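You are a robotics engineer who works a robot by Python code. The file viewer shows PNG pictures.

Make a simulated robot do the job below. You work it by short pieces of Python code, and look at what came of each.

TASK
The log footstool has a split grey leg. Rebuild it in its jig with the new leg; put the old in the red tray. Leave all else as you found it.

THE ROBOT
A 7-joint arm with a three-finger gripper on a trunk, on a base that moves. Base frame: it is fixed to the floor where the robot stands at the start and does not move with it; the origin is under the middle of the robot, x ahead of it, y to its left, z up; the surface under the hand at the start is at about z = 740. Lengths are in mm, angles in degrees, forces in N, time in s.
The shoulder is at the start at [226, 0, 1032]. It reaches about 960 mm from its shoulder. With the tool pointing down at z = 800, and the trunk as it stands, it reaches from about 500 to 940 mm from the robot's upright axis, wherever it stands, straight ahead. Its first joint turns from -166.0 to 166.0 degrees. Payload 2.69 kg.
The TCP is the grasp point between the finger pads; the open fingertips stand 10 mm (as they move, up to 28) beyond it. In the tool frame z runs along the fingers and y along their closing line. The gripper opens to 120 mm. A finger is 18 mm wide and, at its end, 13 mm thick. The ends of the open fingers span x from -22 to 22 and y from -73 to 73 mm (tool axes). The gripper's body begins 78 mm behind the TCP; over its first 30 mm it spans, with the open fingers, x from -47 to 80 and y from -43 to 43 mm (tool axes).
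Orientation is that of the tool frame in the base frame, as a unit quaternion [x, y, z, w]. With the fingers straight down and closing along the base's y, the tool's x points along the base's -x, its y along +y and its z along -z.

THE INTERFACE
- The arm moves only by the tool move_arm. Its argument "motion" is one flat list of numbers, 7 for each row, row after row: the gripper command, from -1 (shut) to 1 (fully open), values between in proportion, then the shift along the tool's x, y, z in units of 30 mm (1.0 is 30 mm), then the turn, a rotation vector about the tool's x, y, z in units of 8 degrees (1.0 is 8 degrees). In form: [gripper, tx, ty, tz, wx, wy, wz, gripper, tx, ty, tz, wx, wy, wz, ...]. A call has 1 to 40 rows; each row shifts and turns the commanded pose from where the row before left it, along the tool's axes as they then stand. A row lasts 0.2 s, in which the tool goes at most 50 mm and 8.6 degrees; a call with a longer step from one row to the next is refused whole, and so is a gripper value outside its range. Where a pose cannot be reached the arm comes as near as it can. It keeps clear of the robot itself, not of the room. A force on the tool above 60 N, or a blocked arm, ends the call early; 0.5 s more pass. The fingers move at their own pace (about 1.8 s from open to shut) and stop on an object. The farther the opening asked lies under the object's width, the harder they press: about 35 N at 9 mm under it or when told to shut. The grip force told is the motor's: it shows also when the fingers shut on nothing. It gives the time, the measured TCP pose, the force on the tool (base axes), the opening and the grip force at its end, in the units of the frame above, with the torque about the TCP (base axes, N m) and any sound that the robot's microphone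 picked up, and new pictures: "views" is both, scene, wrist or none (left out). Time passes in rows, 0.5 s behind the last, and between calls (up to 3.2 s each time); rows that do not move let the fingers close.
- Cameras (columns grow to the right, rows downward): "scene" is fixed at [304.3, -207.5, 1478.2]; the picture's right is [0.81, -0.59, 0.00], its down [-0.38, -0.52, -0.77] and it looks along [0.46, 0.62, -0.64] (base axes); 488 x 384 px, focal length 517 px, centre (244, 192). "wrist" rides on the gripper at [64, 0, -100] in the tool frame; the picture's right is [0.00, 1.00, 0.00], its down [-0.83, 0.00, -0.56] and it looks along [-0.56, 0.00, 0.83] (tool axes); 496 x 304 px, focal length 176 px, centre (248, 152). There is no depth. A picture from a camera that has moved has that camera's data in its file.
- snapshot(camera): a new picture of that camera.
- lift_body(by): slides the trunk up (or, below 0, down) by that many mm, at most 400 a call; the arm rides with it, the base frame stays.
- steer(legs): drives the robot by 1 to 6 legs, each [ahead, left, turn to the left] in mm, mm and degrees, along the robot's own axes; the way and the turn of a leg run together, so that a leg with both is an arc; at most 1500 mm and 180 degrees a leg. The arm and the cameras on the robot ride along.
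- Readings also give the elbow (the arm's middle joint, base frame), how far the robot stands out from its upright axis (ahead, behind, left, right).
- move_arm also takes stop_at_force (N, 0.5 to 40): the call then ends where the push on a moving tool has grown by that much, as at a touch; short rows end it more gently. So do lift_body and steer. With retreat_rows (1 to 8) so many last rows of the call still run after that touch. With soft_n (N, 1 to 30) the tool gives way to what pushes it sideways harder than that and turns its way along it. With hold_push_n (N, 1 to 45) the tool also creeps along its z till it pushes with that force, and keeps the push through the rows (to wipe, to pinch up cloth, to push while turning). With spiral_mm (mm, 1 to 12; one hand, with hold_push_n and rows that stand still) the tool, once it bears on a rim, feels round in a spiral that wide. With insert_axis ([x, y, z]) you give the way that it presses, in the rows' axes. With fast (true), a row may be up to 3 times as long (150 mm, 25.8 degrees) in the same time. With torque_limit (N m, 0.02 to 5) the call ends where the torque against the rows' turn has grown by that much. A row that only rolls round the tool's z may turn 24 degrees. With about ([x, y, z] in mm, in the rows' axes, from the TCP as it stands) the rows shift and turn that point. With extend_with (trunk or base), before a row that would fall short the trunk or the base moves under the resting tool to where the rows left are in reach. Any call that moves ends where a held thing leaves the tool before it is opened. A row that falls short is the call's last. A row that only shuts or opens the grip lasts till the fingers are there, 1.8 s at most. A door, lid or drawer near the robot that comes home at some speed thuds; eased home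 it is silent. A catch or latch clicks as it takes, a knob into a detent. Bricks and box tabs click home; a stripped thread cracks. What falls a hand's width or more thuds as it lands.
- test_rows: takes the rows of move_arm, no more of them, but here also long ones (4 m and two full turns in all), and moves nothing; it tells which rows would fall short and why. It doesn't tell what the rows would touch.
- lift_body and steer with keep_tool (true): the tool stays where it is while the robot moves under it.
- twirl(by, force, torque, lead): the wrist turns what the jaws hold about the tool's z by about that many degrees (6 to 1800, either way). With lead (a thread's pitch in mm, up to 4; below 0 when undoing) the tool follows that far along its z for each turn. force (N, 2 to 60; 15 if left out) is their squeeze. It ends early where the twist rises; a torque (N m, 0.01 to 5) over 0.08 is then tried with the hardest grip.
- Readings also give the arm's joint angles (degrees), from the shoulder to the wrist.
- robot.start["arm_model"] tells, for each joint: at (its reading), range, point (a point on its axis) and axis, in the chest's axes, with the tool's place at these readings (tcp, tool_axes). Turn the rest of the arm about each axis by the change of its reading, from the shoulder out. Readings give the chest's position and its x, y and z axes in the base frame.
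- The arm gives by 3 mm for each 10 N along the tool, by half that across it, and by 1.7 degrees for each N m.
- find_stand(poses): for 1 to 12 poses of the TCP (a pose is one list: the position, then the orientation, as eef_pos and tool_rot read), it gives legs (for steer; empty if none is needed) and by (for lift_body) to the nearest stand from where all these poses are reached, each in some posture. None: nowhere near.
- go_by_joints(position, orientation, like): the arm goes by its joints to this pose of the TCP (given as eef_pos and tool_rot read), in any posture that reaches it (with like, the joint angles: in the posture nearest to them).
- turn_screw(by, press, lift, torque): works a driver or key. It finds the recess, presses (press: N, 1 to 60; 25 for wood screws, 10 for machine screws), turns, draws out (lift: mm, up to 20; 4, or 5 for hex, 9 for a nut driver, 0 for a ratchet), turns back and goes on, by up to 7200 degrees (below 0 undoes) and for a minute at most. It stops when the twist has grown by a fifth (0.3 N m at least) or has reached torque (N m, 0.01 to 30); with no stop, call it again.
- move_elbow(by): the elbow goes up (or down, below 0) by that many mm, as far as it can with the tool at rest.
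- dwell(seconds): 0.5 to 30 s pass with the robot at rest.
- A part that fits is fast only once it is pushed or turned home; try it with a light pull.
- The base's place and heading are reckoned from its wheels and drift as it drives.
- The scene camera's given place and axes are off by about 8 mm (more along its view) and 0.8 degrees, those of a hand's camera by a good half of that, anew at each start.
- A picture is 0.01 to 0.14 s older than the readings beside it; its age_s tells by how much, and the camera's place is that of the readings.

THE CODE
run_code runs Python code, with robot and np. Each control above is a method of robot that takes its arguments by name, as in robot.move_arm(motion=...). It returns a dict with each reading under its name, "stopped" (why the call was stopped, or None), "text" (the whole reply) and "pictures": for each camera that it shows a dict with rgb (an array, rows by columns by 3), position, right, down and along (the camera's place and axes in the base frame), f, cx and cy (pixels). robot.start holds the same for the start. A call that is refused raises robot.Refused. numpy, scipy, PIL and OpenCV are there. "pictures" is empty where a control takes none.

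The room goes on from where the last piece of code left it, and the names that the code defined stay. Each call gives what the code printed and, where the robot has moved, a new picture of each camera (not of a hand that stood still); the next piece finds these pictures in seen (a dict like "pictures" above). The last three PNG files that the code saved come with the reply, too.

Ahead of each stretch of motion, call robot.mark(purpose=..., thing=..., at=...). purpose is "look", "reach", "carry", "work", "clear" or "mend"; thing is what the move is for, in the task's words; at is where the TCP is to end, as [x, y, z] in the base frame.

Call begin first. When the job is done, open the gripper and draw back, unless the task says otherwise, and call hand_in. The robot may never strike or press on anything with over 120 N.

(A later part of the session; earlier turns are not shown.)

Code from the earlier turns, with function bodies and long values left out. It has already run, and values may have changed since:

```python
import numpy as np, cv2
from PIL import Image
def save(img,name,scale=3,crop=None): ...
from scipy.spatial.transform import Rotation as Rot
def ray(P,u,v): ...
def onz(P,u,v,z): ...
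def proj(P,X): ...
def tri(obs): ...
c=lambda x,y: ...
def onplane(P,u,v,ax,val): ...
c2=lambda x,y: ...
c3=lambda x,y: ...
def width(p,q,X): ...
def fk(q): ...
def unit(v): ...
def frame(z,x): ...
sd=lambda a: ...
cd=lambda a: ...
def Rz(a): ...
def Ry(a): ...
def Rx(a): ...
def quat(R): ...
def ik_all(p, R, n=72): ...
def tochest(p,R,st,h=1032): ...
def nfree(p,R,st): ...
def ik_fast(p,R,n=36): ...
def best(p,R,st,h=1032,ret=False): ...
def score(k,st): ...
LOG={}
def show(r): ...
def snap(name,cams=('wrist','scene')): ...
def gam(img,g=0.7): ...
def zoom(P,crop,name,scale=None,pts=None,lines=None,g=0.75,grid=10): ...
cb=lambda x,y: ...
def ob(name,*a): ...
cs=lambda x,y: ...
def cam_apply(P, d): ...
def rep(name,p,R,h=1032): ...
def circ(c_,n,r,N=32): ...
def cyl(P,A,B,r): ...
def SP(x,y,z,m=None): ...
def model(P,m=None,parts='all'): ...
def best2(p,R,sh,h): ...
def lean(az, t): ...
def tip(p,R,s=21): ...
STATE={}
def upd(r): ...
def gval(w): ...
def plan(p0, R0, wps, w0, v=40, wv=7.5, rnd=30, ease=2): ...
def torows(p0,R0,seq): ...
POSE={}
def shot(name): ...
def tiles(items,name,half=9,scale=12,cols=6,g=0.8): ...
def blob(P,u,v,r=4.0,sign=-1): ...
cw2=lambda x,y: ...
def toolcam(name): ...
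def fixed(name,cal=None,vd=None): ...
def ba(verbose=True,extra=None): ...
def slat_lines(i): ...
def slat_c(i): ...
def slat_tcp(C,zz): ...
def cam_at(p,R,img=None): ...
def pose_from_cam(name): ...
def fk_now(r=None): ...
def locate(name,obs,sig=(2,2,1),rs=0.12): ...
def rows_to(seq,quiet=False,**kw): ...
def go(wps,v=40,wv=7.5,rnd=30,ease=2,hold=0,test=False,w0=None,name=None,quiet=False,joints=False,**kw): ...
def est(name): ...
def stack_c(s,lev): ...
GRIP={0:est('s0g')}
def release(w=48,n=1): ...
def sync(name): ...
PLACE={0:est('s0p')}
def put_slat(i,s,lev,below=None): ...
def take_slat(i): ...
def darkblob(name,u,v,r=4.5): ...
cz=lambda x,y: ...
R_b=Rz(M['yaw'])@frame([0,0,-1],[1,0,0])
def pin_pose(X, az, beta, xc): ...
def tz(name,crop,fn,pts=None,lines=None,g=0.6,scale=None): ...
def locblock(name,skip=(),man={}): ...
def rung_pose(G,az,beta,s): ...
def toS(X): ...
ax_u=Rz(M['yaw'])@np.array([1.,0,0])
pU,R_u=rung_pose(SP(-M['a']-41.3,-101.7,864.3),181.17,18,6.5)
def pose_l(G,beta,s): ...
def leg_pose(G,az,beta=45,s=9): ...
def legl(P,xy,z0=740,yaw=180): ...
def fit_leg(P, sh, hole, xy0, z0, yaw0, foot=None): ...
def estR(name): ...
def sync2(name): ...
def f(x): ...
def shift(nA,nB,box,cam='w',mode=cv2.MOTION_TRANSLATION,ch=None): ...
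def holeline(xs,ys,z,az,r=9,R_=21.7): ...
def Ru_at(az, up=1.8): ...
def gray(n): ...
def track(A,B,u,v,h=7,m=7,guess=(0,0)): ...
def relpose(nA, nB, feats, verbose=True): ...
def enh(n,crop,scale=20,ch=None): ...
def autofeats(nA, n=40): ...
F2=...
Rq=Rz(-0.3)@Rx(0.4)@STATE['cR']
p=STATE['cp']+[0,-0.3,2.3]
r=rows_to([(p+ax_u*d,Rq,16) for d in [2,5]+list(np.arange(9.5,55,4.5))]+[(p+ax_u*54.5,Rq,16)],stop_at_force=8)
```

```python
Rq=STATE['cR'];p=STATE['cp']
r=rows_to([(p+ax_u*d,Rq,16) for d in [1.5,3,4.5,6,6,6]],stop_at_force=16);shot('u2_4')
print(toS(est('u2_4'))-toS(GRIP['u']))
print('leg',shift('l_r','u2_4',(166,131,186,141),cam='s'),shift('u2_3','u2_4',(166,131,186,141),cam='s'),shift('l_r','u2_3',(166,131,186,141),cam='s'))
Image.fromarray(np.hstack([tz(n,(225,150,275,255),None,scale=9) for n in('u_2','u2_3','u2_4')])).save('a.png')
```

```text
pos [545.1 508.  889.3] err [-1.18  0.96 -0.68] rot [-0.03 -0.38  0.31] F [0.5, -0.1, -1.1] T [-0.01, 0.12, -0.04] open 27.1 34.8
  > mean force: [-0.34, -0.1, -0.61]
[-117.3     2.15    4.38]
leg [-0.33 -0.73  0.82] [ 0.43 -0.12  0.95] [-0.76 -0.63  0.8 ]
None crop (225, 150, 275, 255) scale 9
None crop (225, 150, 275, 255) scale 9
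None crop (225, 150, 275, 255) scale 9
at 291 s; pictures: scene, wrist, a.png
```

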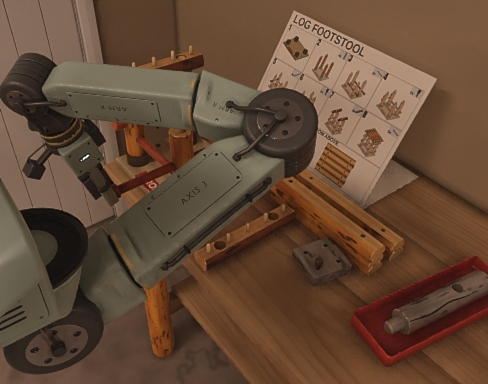

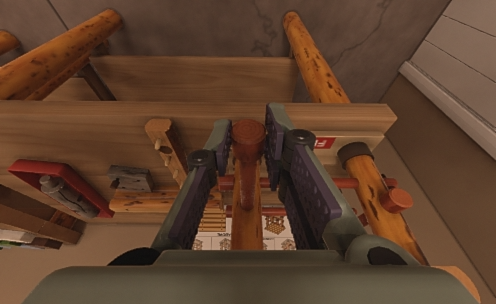

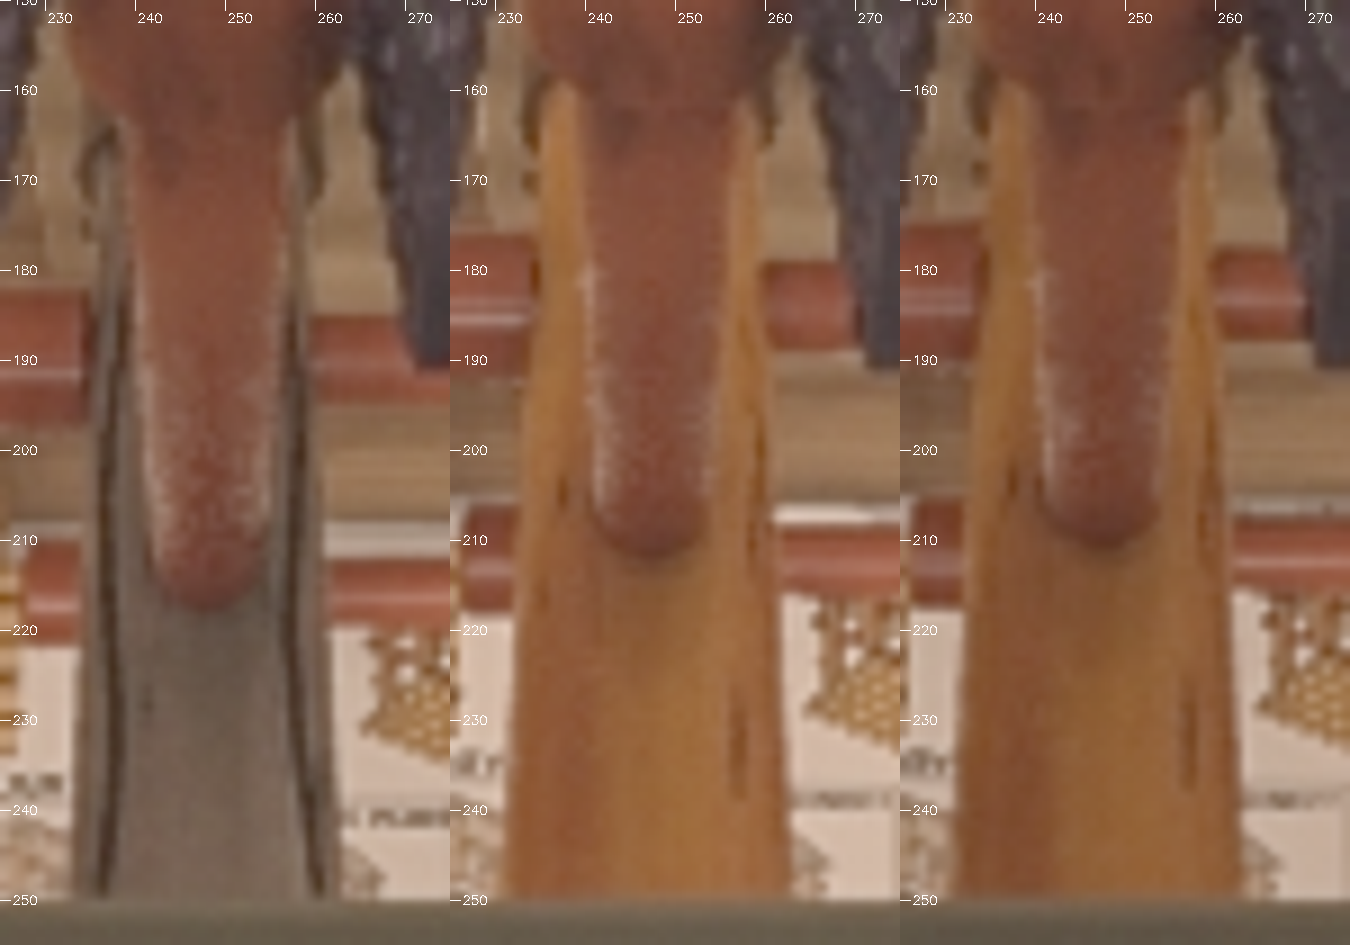

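```python
p=STATE['cp']+[0,-1.3,-0.7];Rq=Ry(0.2)@Rq
r=rows_to([(p+ax_u*d,Rq,16) for d in list(np.arange(2,44.1,2))+[44,44]],stop_at_force=12);shot('u2_5')
print(toS(est('u2_5'))-toS(GRIP['u']))
F1=[(422,92,740),(405,114,756),(349,117,756),(320,124,756),(131,103,753),(160,97,766),(145,125,780),(156,132,766),(100,156,762),(102,173,785),(138,160,762),(352,138,756),(436,182,864),(256,35,0),(271,20,0),(358,33,0),(410,62,0),(321,33,655,0),(340,63,655,0),(15,44,655,0)]
pv,Rv=relpose('u_1','u2_5',F1);print(toS(pv)-toS(est('u_1')),np.degrees(Rot.from_matrix(Rv@estR('u_1').T).as_rotvec()))
print('leg',shift('l_r','u2_5',(166,131,186,141),cam='s'))
zoom(LOG['u2_5_s'],(150,110,270,220),'b.png')
```

```text
pos [587.8 507.1 889.3] err [-2.47  0.46  0.02] rot [ 0.13 -0.22 -0.02] F [-0.3, 0.6, -0.1] T [0.01, -0.06, 0.0] open 27.1 34.9
  > mean force: [0.0, 0.03, -0.03]
[-73.57   0.23   4.2 ]
20 corr [-0.2  -0.54 -1.39  0.13  0.09  0.  ] sig [0.16 0.22 0.17 0.03 0.04 0.03] res [-0.0, -0.1, -0.0, 0.0, 0.1, -0.2, 0.1, -0.1, -0.1, 0.1, -0.0, 0.0, -0.1, 0.4, 0.1, 0.1, 0.0, -0.2, -0.1, -0.2, 0.1, -0.2, 0.0, -0.1, 0.0, 0.5, -0.0, 0.1, -0.1, 0.1, -0.0, -0.1, -0.2, -0.0, -0.0, 0.0, -0.0, -0.0, 0.1, -0.1]
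[-1.94 -0.55  2.63] [0.23 0.83 0.11]
leg [-5.2   0.87  0.41]
b.png crop (150, 110, 270, 220) scale 9
at 296 s; pictures: scene, wrist, b.png
```

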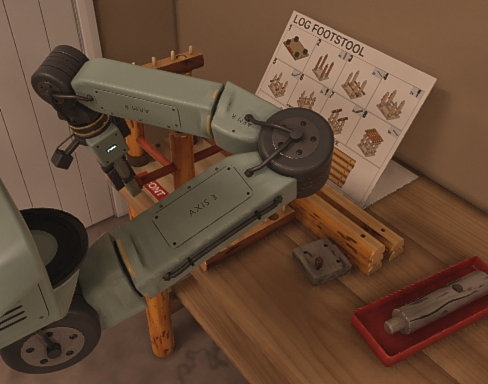

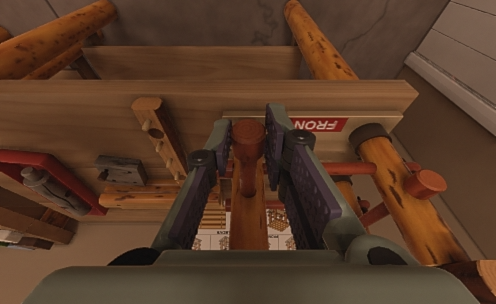

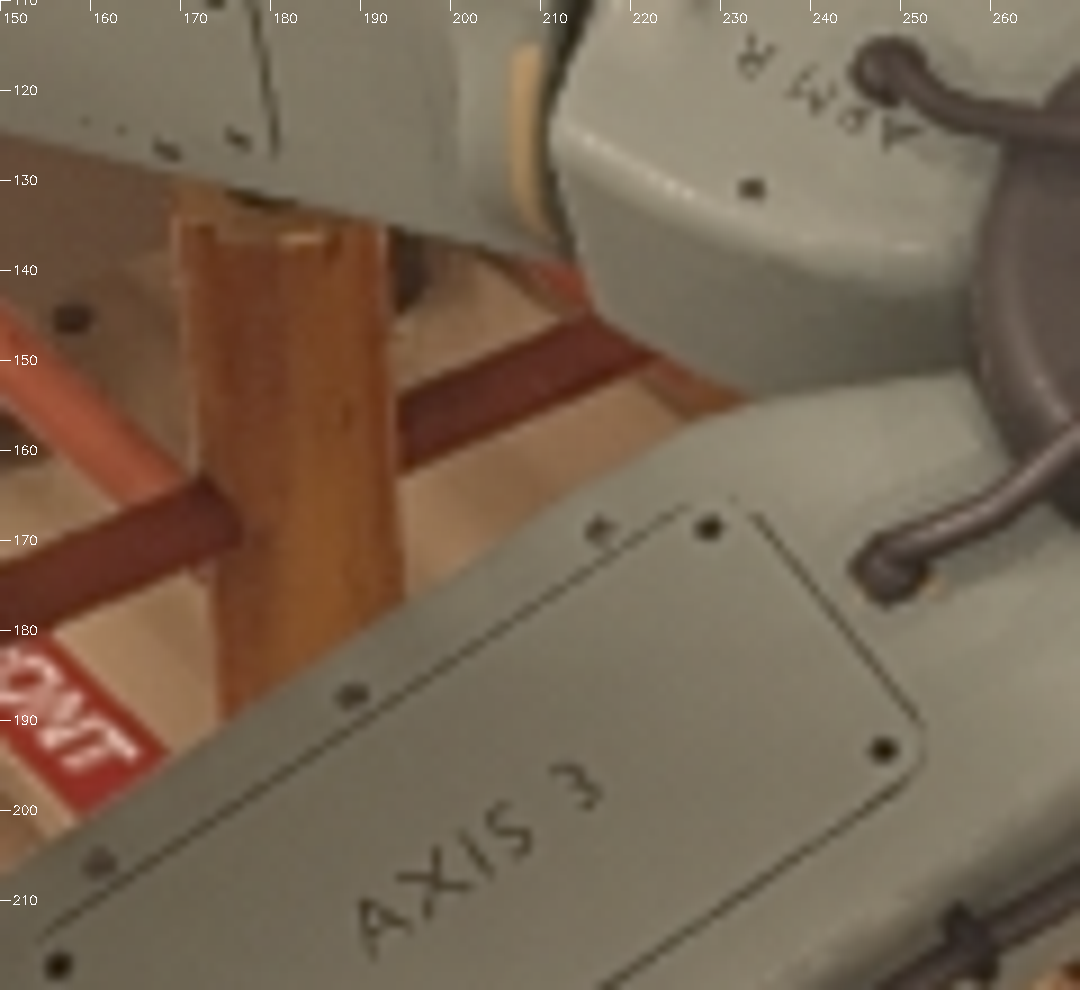

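```python
def redcenter(img,u,v0,v1):
    a=img[v0:v1,u-1:u+2].astype(float).mean(1);s=a[:,1]/(a[:,0]+1);w=np.clip(0.62-s,0,0.12);return (w*(np.arange(v0,v1)+.5)).sum()/w.sum(),w.sum()/.12
for u in(198,203,208,213):
    vc=int(158.5-(u-195)*.42)
    print(u,[np.round(redcenter(LOG[n+'_s']['rgb'],u,vc-6,vc+6),2) for n in('s4p','b_p','u2_5')])
Image.fromarray(np.hstack([zoom(LOG[n+'_s'],(188,135,232,170),None,scale=15) for n in('s4p','u2_5')])).save('b.png')
```

```text
198 [array([156.5,   9. ]), array([156.5,   9. ]), array([156.5,   9. ])]
203 [array([154.44,   9.11]), array([154.5,   9. ]), array([154.5,   9. ])]
208 [array([152.38,   8.73]), array([152.3 ,   8.57]), array([152.33,   8.69])]
213 [array([149.31,  10.39]), array([149.19,   9.99]), array([149.58,   9.98])]
None crop (188, 135, 232, 170) scale 15
None crop (188, 135, 232, 170) scale 15
at 296 s; pictures: b.png
```

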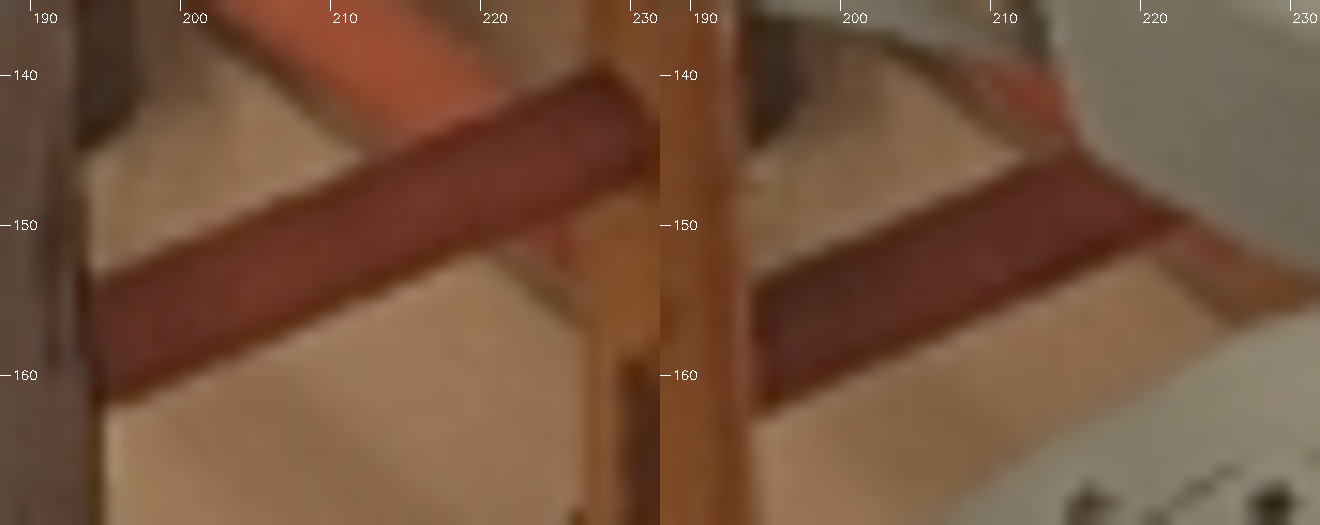

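```python
p=STATE['cp'];Rq=Ry(-0.15)@Rq
r=rows_to([(p+ax_u*d,Rq,16) for d in list(np.arange(2,69.1,2))],stop_at_force=10);shot('u2_6')
print(toS(est('u2_6'))-toS(GRIP['u']))
Fg=[(465,40,740),(440,75,756),(344,72,756),(340,93,756),(288,90,756),(218,66,756),(98,47,753),(133,45,766),(116,76,780),(133,90,766),(75,128,762),(76,150,785),(118,136,762),(372,92,756),(470,122,864),(417,133,823),(180,205,1060,0)]
pv,Rv=relpose('u_g','u2_6',Fg);print(toS(pv)-toS(est('u_g')),np.degrees(Rot.from_matrix(Rv@estR('u_g').T).as_rotvec()))
Image.fromarray(np.hstack([tz(n,(205,85,295,215),None,scale=7) for n in('u_g','u2_6')])).save('a.png')
```

```text
pos [656.3 508.4 888.8] err [-1.96  0.37 -0.48] rot [ 0.13 -0.18 -0.02] F [-2.3, 0.4, 2.3] T [0.04, 0.09, 0.07] open 27.1 34.7
[-6.24 -0.5   4.19]
17 corr [ 1.26  1.3  -0.61 -0.24  0.59 -0.07] sig [0.43 0.41 0.25 0.11 0.17 0.06] res [-0.6, 0.7, 2.1, -1.1, 0.1, 0.0, 0.3, -0.0, -0.1, 0.2, -0.1, 0.1, 1.2, -0.6, 0.1, 0.3, -0.8, 0.5, -0.5, -0.2, -0.3, 0.1, -0.2, -0.0, 0.2, -0.1, 0.6, 0.3, -2.5, -0.2, 0.9, -0.1, 1.8, -0.5]
[-4.96  0.77  3.58] [-0.04  1.21 -0.02]
None crop (205, 85, 295, 215) scale 7
None crop (205, 85, 295, 215) scale 7
at 304 s; pictures: scene, wrist, a.png
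```

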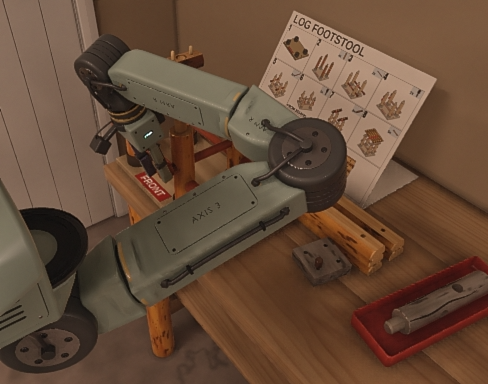

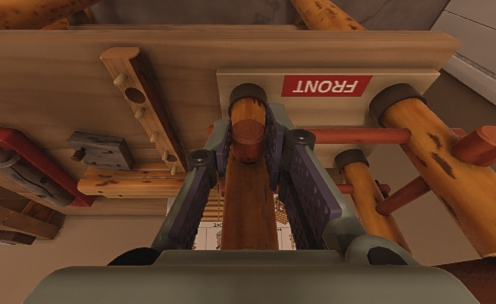

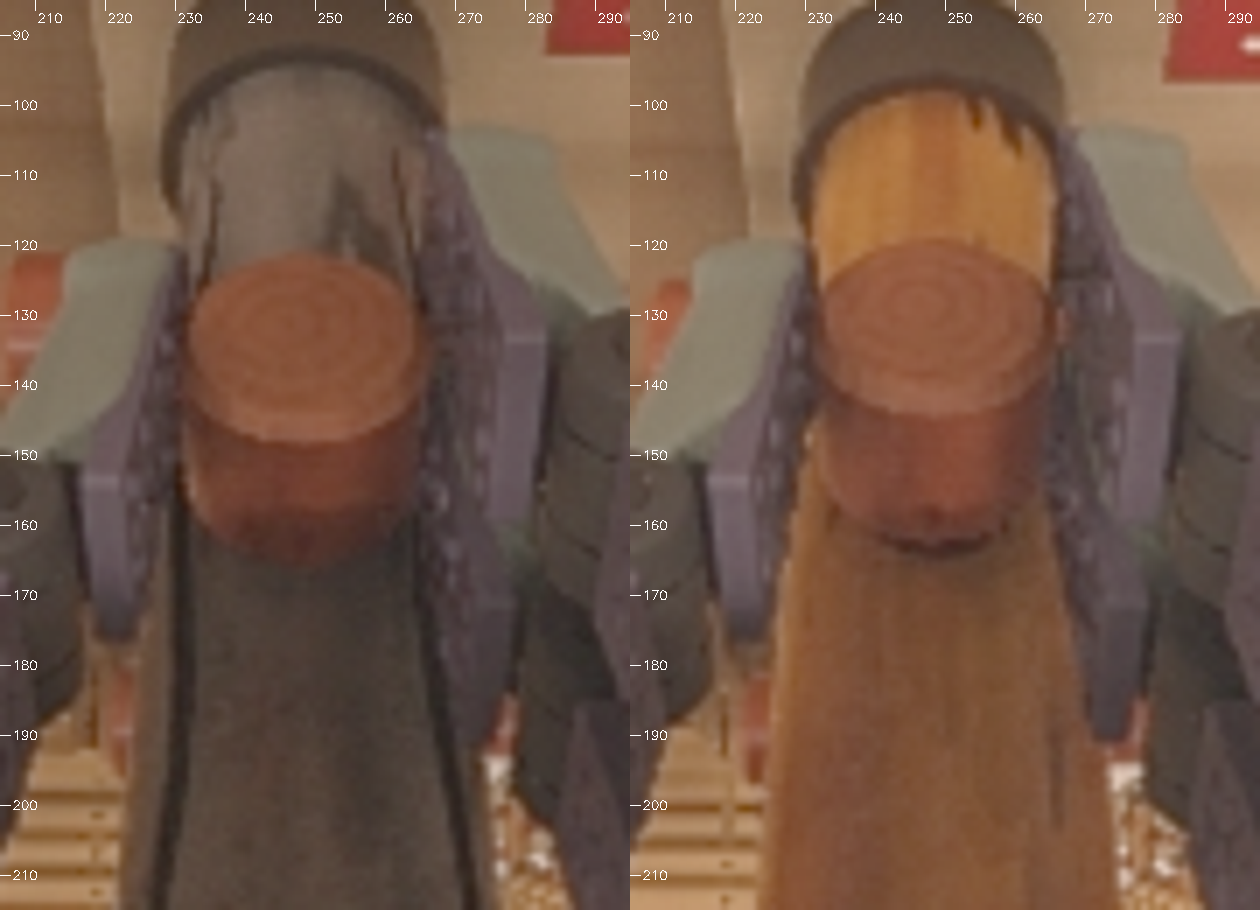

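```python
p=STATE['cp']+[0,0,0.5]
r=rows_to([(p+ax_u*d,Rq,16) for d in (1.5,3,4.5,5.8,7,7)],stop_at_force=7);shot('u2_7')
print(toS(est('u2_7'))-toS(GRIP['u']))
pv,Rv=relpose('u_g','u2_7',Fg,verbose=False);print(toS(pv)-toS(est('u_g')),np.degrees(Rot.from_matrix(Rv@estR('u_g').T).as_rotvec()))
Image.fromarray(np.hstack([tz(n,(205,85,295,215),None,scale=7) for n in('u_g','u2_7')])).save('a.png')
Image.fromarray(np.hstack([zoom(LOG[n+'_s'],(150,120,215,200),None,scale=10) for n in('u_g','u2_7')])).save('b.png')
```

```text
pos [663.  508.9 889.2] err [-2.26  0.73 -0.58] rot [ 0.03 -0.07 -0.15] F [0.3, 0.0, -0.6] T [-0.02, 0.07, -0.01] open 27.1 34.8
[1.03 0.32 4.03]
[1.61 0.1  3.89] [ 0.18  1.01 -0.02]
None crop (205, 85, 295, 215) scale 7
None crop (205, 85, 295, 215) scale 7
None crop (150, 120, 215, 200) scale 10
None crop (150, 120, 215, 200) scale 10
at 305 s; pictures: scene, wrist, a.png, b.png
```

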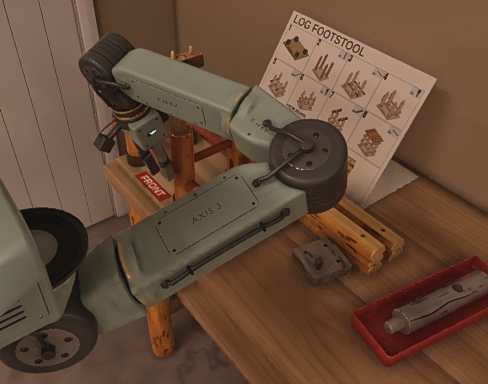

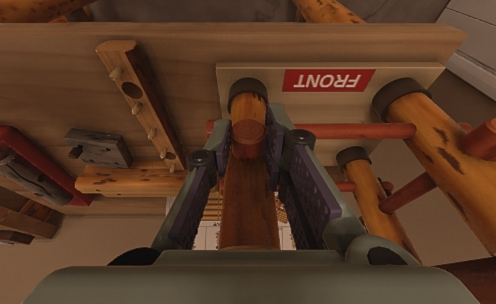

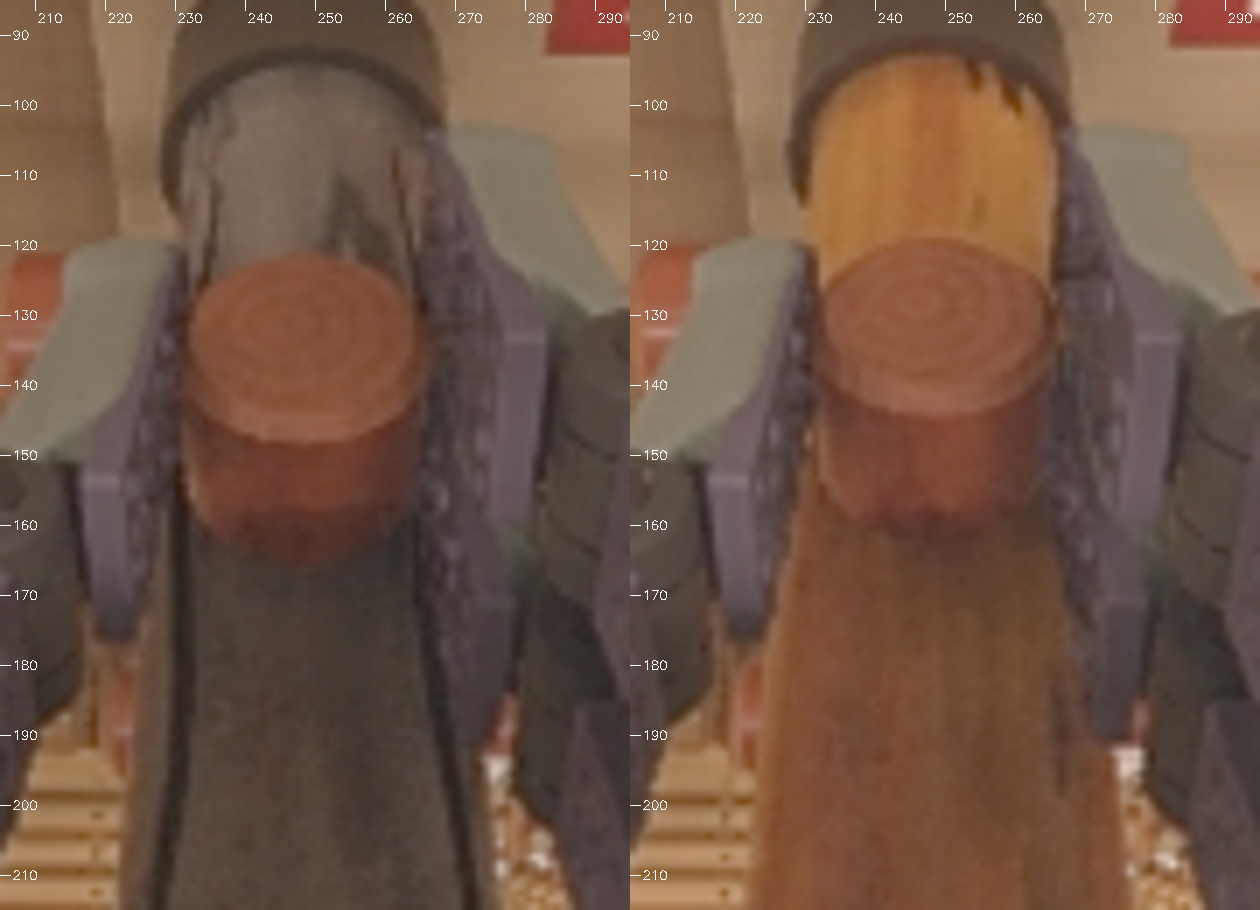

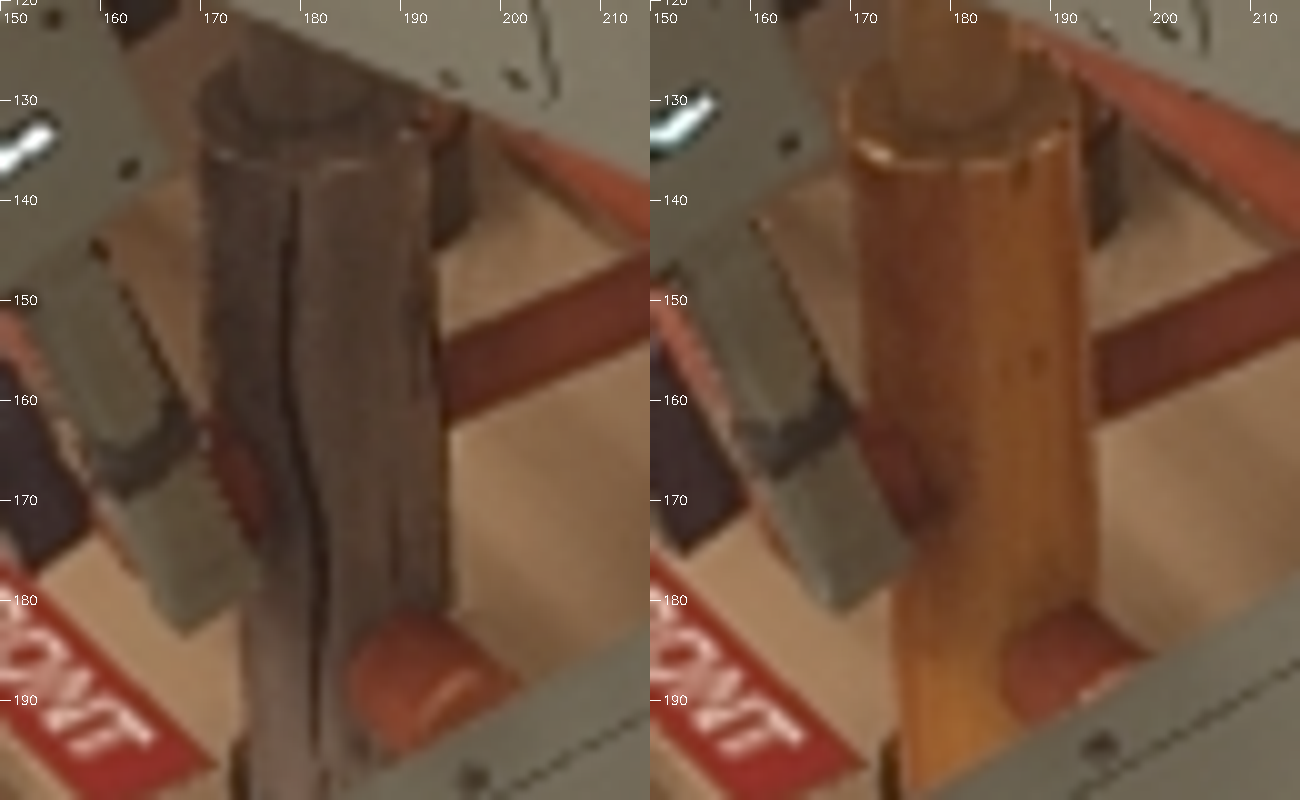

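```python
robot.mark(purpose='clear',thing='upper right rung',at=(est('u2_7')-R_u[:,2]*36+[0,0,67]).tolist())
release(38,2);shot('u2_r');sync2('u2_r');p=STATE['cp']
go([(p-R_u[:,2]*36,)],v=18,ease=1,quiet=True,name='u2_c2')
r=upd(robot.lift_body(by=66));shot('u2_up');sync2('u2_up')
RpR_m=Rot.from_matrix([estR(n) for n in('pR_p','pR_r','pR_k')]).mean().as_matrix();pl=PLACE['pR']
robot.mark(purpose='reach',thing='pin of the upper rung',at=pl.tolist())
wp=[([680,400,985],lean(140,14),34),([790,270,920],lean(70,8),26),(pl-RpR_m[:,2]*50,RpR_m,22),(pl-RpR_m[:,2]*16,)]
go(wp,rnd=20,wv=8,joints=True,name='pR2_a',hold=1);sync2('pR2_a')
P_=cam_at(est('pR2_a'),estR('pR2_a'),LOG['pR2_a_w']['rgb'])
Pr=cam_at(est('pR_p'),estR('pR_p'));top=onz(Pr,248.2,148.3,pl[2]-13);print(top)
Image.fromarray(np.hstack([tz('pR_r',(225,105,275,165),None,scale=12,g=.55),zoom(P_,(225,105,275,165),None,lines=cyl(P_,top,top-[0,0,16],7),g=.55,scale=12)])).save('a.png')
zoom(LOG['pR2_a_s'],(150,85,275,215),'b.png')
```

```text
> mean force: [0.06, 0.24, -0.22]
pos [818.6 222.2 813.3] err [-0.21 -0.98  0.48] rot [0.08 0.01 0.09] F [0.2, -0.2, 0.3] T [-0.01, 0.01, -0.01] open 22.1 0.0
   q [55.3, 100.4, -95.4, 108.2, -79.2, 87.1, 21.5] elbow [594.5, -28.2, 1095.0] chest z 1032.7
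[808.43 217.58 783.91]
None crop (225, 105, 275, 165) scale 12
None crop (225, 105, 275, 165) scale 12
b.png crop (150, 85, 275, 215) scale 7
at 313 s; pictures: scene, wrist, a.png, b.png
```

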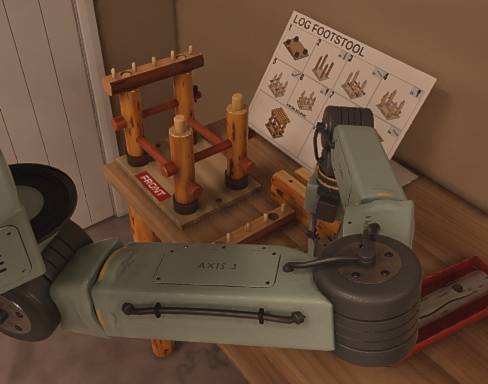

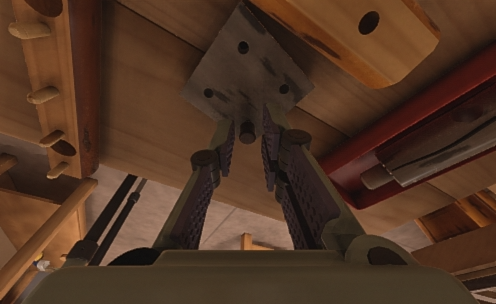

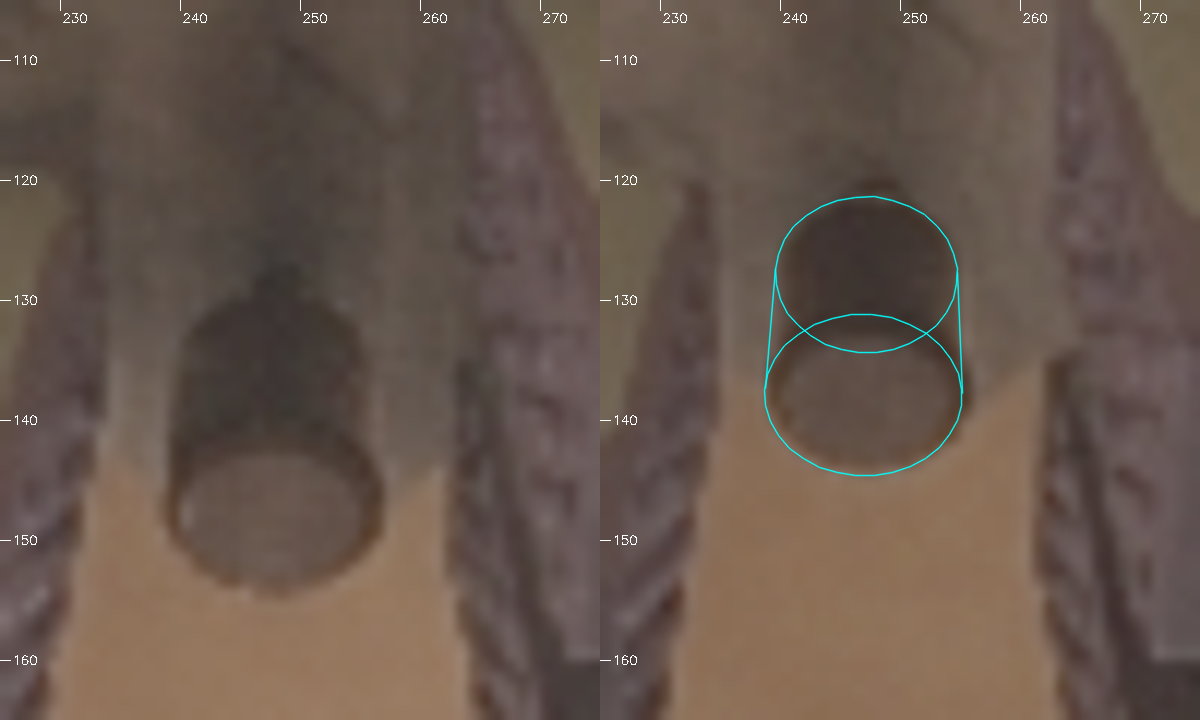

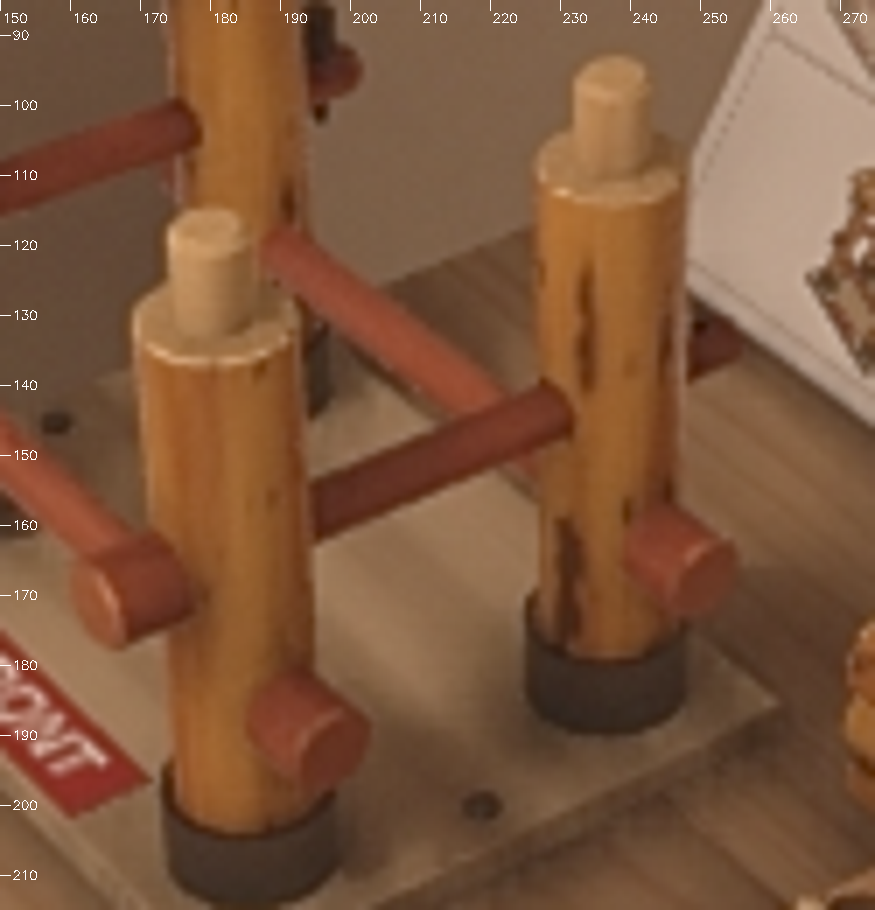

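```python
r=go([(pl+[0,0,-0.3],RpR_m)],v=4,ease=0,stop_at_force=3,name='pR2_b');print(est('pR2_b')-pl)
r=rows_to([(STATE['cp'],STATE['cR'],3)]*2);shot('pR2_g')
if 11<r['opening']<16:
    robot.mark(purpose='carry',thing='pin of the upper rung',at=GRIP['pR'].tolist())
    r=go([(STATE['cp']+[0,0,26],)],v=5,ease=0,stop_at_force=10,name='pR2_u');print(est('pR2_u')-est('pR2_g'))
Image.fromarray(np.hstack([tz(n,(232,105,264,160),None,scale=12,g=.55) for n in('pR_k','pR2_g','pR2_u') if n+'_w' in LOG])).save('a.png')
```

```text
pos [816.9 222.8 796.8] err [-0.39  0.39  0.19] rot [ 0.12 -0.1   0.23] F [0.3, -0.4, 0.1] T [0.02, 0.0, -0.01] open 22.1 0.0
[0.7  0.84 0.  ]
pos [816.9 222.8 796.8] err [-0.39  0.39  0.19] rot [ 0.02 -0.25 -0.12] F [0.9, -0.4, -0.6] T [0.01, 0.0, 0.01] open 14.1 34.8
  > mean force: [0.18, -0.22, -0.23]
pos [818.  220.3 824.4] err [ 0.71 -2.11  1.79] rot [ 0.13 -0.22 -0.13] F [-1.0, 1.0, -0.7] T [0.03, -0.02, -0.02] open 14.1 34.9
[ 0.76 -2.93 27.39]
None crop (232, 105, 264, 160) scale 12
None crop (232, 105, 264, 160) scale 12
None crop (232, 105, 264, 160) scale 12
at 318 s; pictures: scene, wrist, a.png
```

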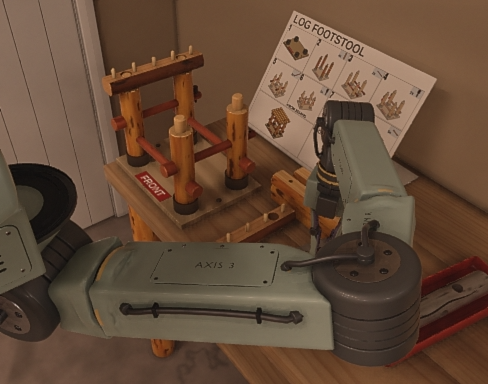

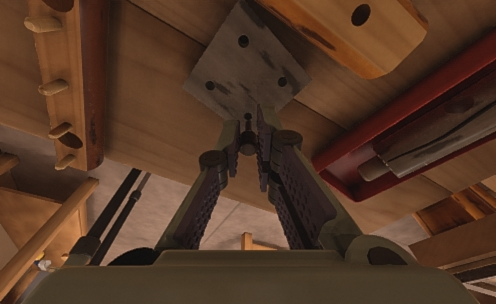

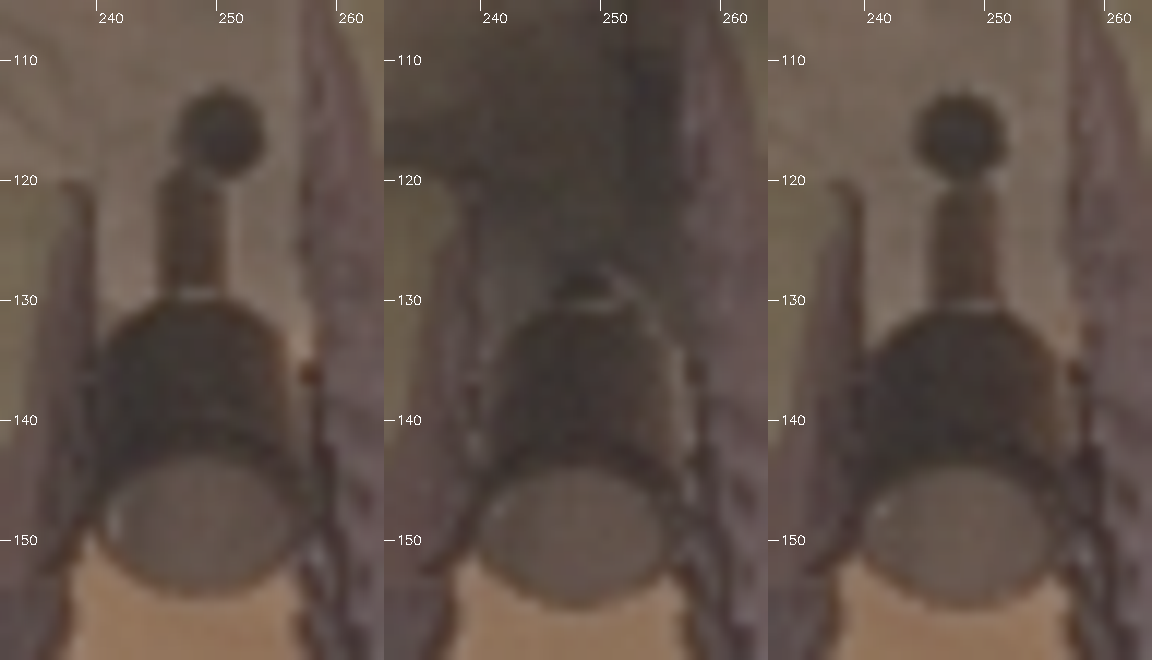

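```python
sync2('pR2_u');p=STATE['cp']
RpR_g=Rot.from_matrix([estR(n) for n in('pR_g','pR_u','pR_b2')]).mean().as_matrix()
ph=GRIP['pR']+[1.5,0.3,31]
go([(p+[8,25,100],),([900,430,950],RpR_g),(ph+[18,-1,14],)],rnd=25,quiet=True,name='pR2_w');sync2('pR2_w')
go([(ph+[4,0,5],RpR_g),(ph,)],v=10,ease=1,rnd=3,joints=True,name='pR2_k',hold=1,stop_at_force=4)
print(est('pR2_k')-GRIP['pR'],est('pR_u')-GRIP['pR'])
Image.fromarray(np.hstack([tz(n,(230,92,268,140),None,scale=16,g=.6) for n in('pR_u','pR2_k')])).save('a.png')
```

```text
pos [879.9 517.8 934.6] err [-1.32 -1.13  0.32] rot [ 0.05 -0.26 -0.09] F [0.5, 0.9, 1.5] T [-0.04, -0.01, 0.01] open 14.1 34.7
   q [9.1, 108.0, -93.3, 71.7, -68.6, 97.4, 32.9] elbow [706.7, 225.3, 1141.5] chest z 1032.7
[ 0.52 -0.13 31.44] [-0.26 -1.41 30.61]
None crop (230, 92, 268, 140) scale 16
None crop (230, 92, 268, 140) scale 16
at 322 s; pictures: scene, wrist, a.png
```

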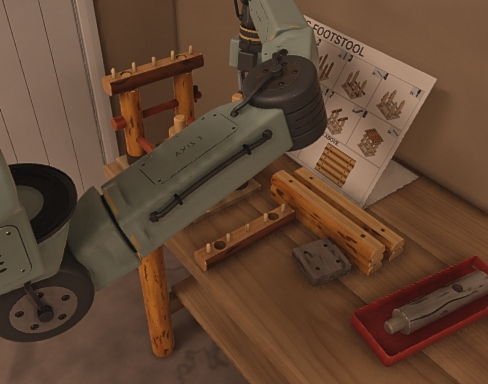

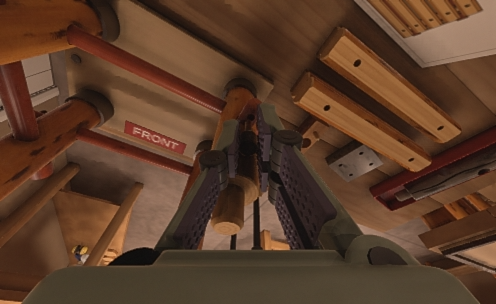

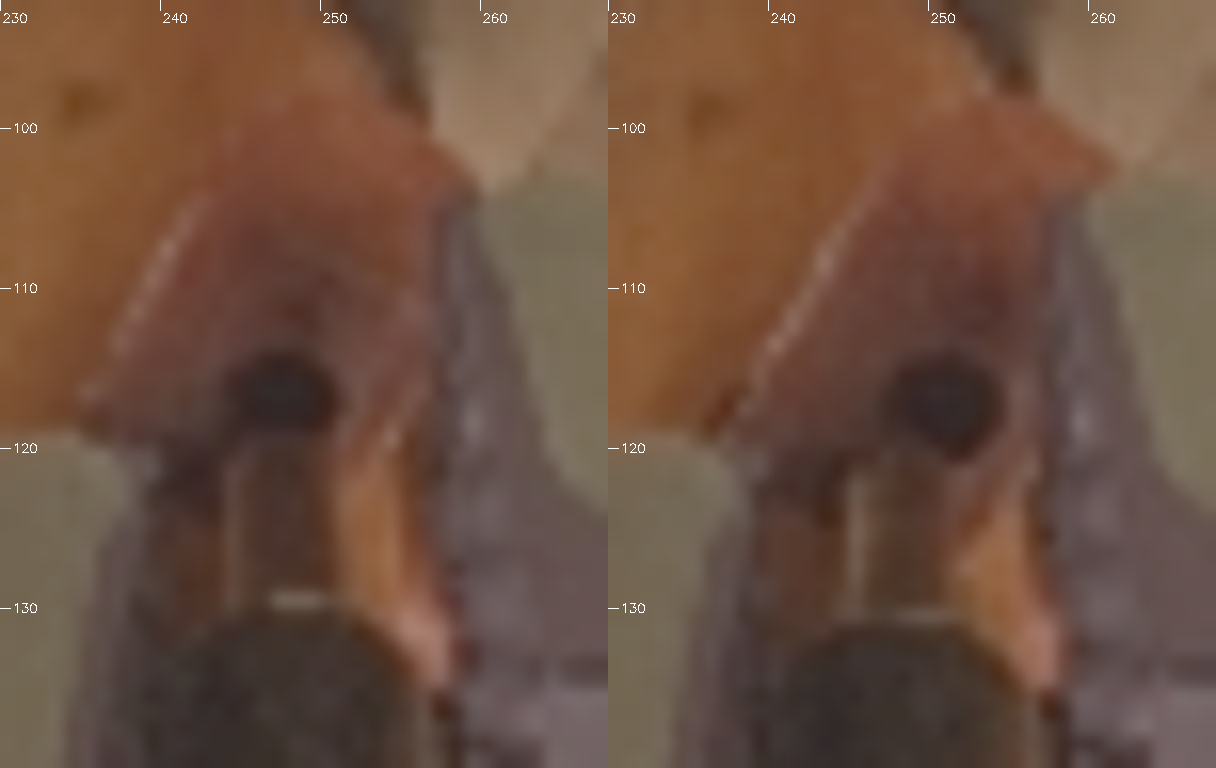

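```python
Rq=STATE['cR'];p=STATE['cp']+Rq[:,1]*2.3+Rq[:,0]*0.2
robot.mark(purpose='work',thing='pin of the upper rung',at=GRIP['pR'].tolist())
r=rows_to([(p+[0,0,-z],Rq,3) for z in [0,1.5,3.5]+list(np.arange(5.5,35,2.5))],stop_at_force=10);shot('pR2_p');print(est('pR2_p')-GRIP['pR'])
Image.fromarray(np.hstack([tz(n,(228,100,268,160),None,scale=13,g=.55) for n in('pR_g','pR2_p')])).save('a.png')
```

```text
pos [881.5 516.9 903.5] err [-1.05 -0.14  2.25] rot [-0.03 -0.4  -0.08] F [0.9, 0.9, 4.5] T [-0.03, 0.01, 0.0] open 14.1 34.8
[ 2.13 -1.47  0.35]
None crop (228, 100, 268, 160) scale 13
None crop (228, 100, 268, 160) scale 13
at 326 s; pictures: scene, wrist, a.png
```

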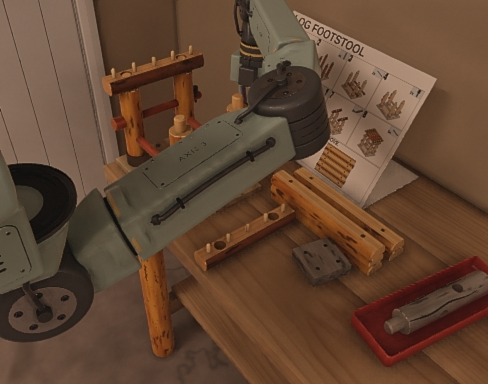

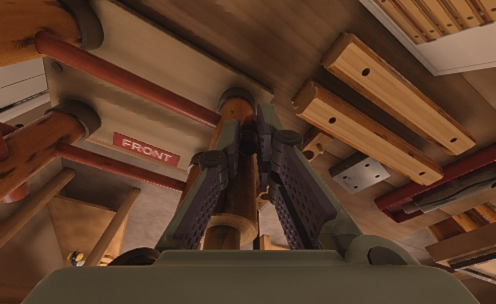

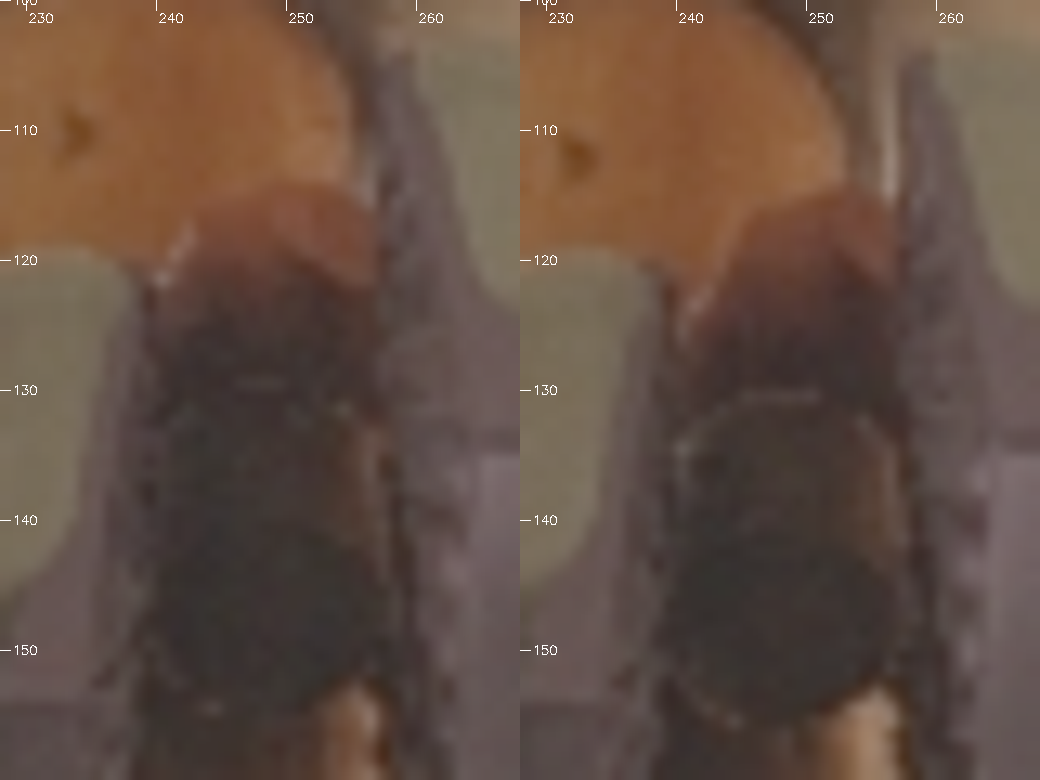

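```python
cp=STATE['cp'].copy();Rq=STATE['cR'].copy()
robot.mark(purpose='clear',thing='pin',at=(cp-Rq[:,2]*36+np.array([3,0,0])).tolist())
rows_to([(cp+[0,0,1.2],Rq,22)]*2)
r=go([(cp+[0,0,1.2]-Rq[:,2]*18+np.array([0.5,0,0]),None,22),(cp+[0,0,1.2]-Rq[:,2]*40+np.array([4,0,0]),None,24)],v=14,name='pR2_r')
import PIL.Image as PI
print(POSE['pR_a'],POSE['pR_b'],POSE['pR_b2'],POSE['pR2_r'])
```

```text
pos [882.  516.2 902. ] err [-0.55 -0.84 -0.45] rot [-0.03 -0.4  -0.08] F [0.3, -0.3, 0.2] T [0.01, -0.02, -0.01] open 21.9 0.0
pos [889.8 518.6 941.6] err [-0.55 -0.37 -0.62] rot [-0.34 -0.13 -0.19] F [0.6, -0.8, 0.1] T [0.0, 0.0, -0.02] open 23.9 0.0
(array([886.6, 518.2, 941.7]), array([[ 0.88,  0.46, -0.12],
       [ 0.45, -0.89, -0.06],
       [-0.14, -0.  , -0.99]]), 25.7) (array([880.5, 518.3, 914.7]), array([[ 0.86,  0.5 , -0.1 ],
       [ 0.5 , -0.86, -0.05],
       [-0.11, -0.01, -0.99]]), 21.6) (array([880.6, 518.2, 914.8]), array([[ 0.86,  0.5 , -0.1 ],
       [ 0.5 , -0.86, -0.05],
       [-0.11, -0.01, -0.99]]), 21.6) (array([889.8, 518.6, 941.6]), array([[ 0.86,  0.5 , -0.09],
       [ 0.5 , -0.87, -0.05],
       [-0.11,  0.  , -0.99]]), 23.9)
at 328 s; pictures: scene, wrist
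```

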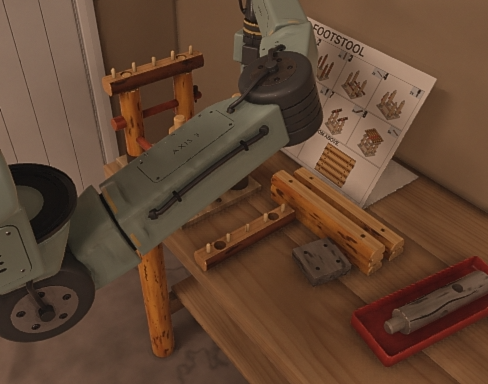

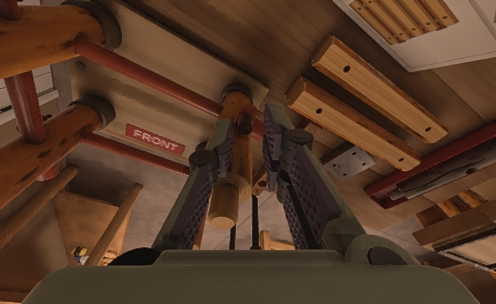

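```python
a=zoom(LOG['pR_a_w'],(190,60,310,230),None,scale=5,g=0.55);b=zoom(LOG['pR2_r_w'],(190,60,310,230),None,scale=5,g=0.55)
Image.fromarray(np.hstack([a,b])).save('c.png')
for n in ['b_a','b_g','b_u','b_b','b_p','b_r']:
    print(n,POSE[n][0],np.round(np.degrees(Rot.from_matrix(POSE[n][1]@R_b.T).as_rotvec()),2),POSE[n][2],est(n))
ims=[gam(LOG[n+'_w']['rgb'],0.6) for n in ['b_a','b_g','b_u','b_b','b_p','b_r']]
save(np.vstack([np.hstack(ims[:3]),np.hstack(ims[3:])]),'d.png',1.2)
```

```text
None crop (190, 60, 310, 230) scale 5
None crop (190, 60, 310, 230) scale 5
b_a [ 777.5  507.9 1023.5] [-0.    0.23  0.32] 55.8 [ 778.74  508.72 1024.48]
b_g [775.1 509.9 979.5] [-0.    0.11 -0.14] 41.1 [775.29 510.81 979.98]
b_u [ 774.9  510.8 1012.5] [-0.    0.11 -0.02] 41.1 [ 775.6   511.31 1012.84]
b_b [761.1 369.2 780.6] [-0.    0.11 -0.02] 41.1 [762.01 368.99 781.74]
b_p [761.5 366.7 775.8] [-0.    0.11 -0.14] 41.1 [761.31 367.23 774.94]
b_r [760.3 366.1 773.2] [-0.    0.11 -0.02] 51.8 [760.99 366.93 772.98]
at 328 s; pictures: c.png, d.png
```

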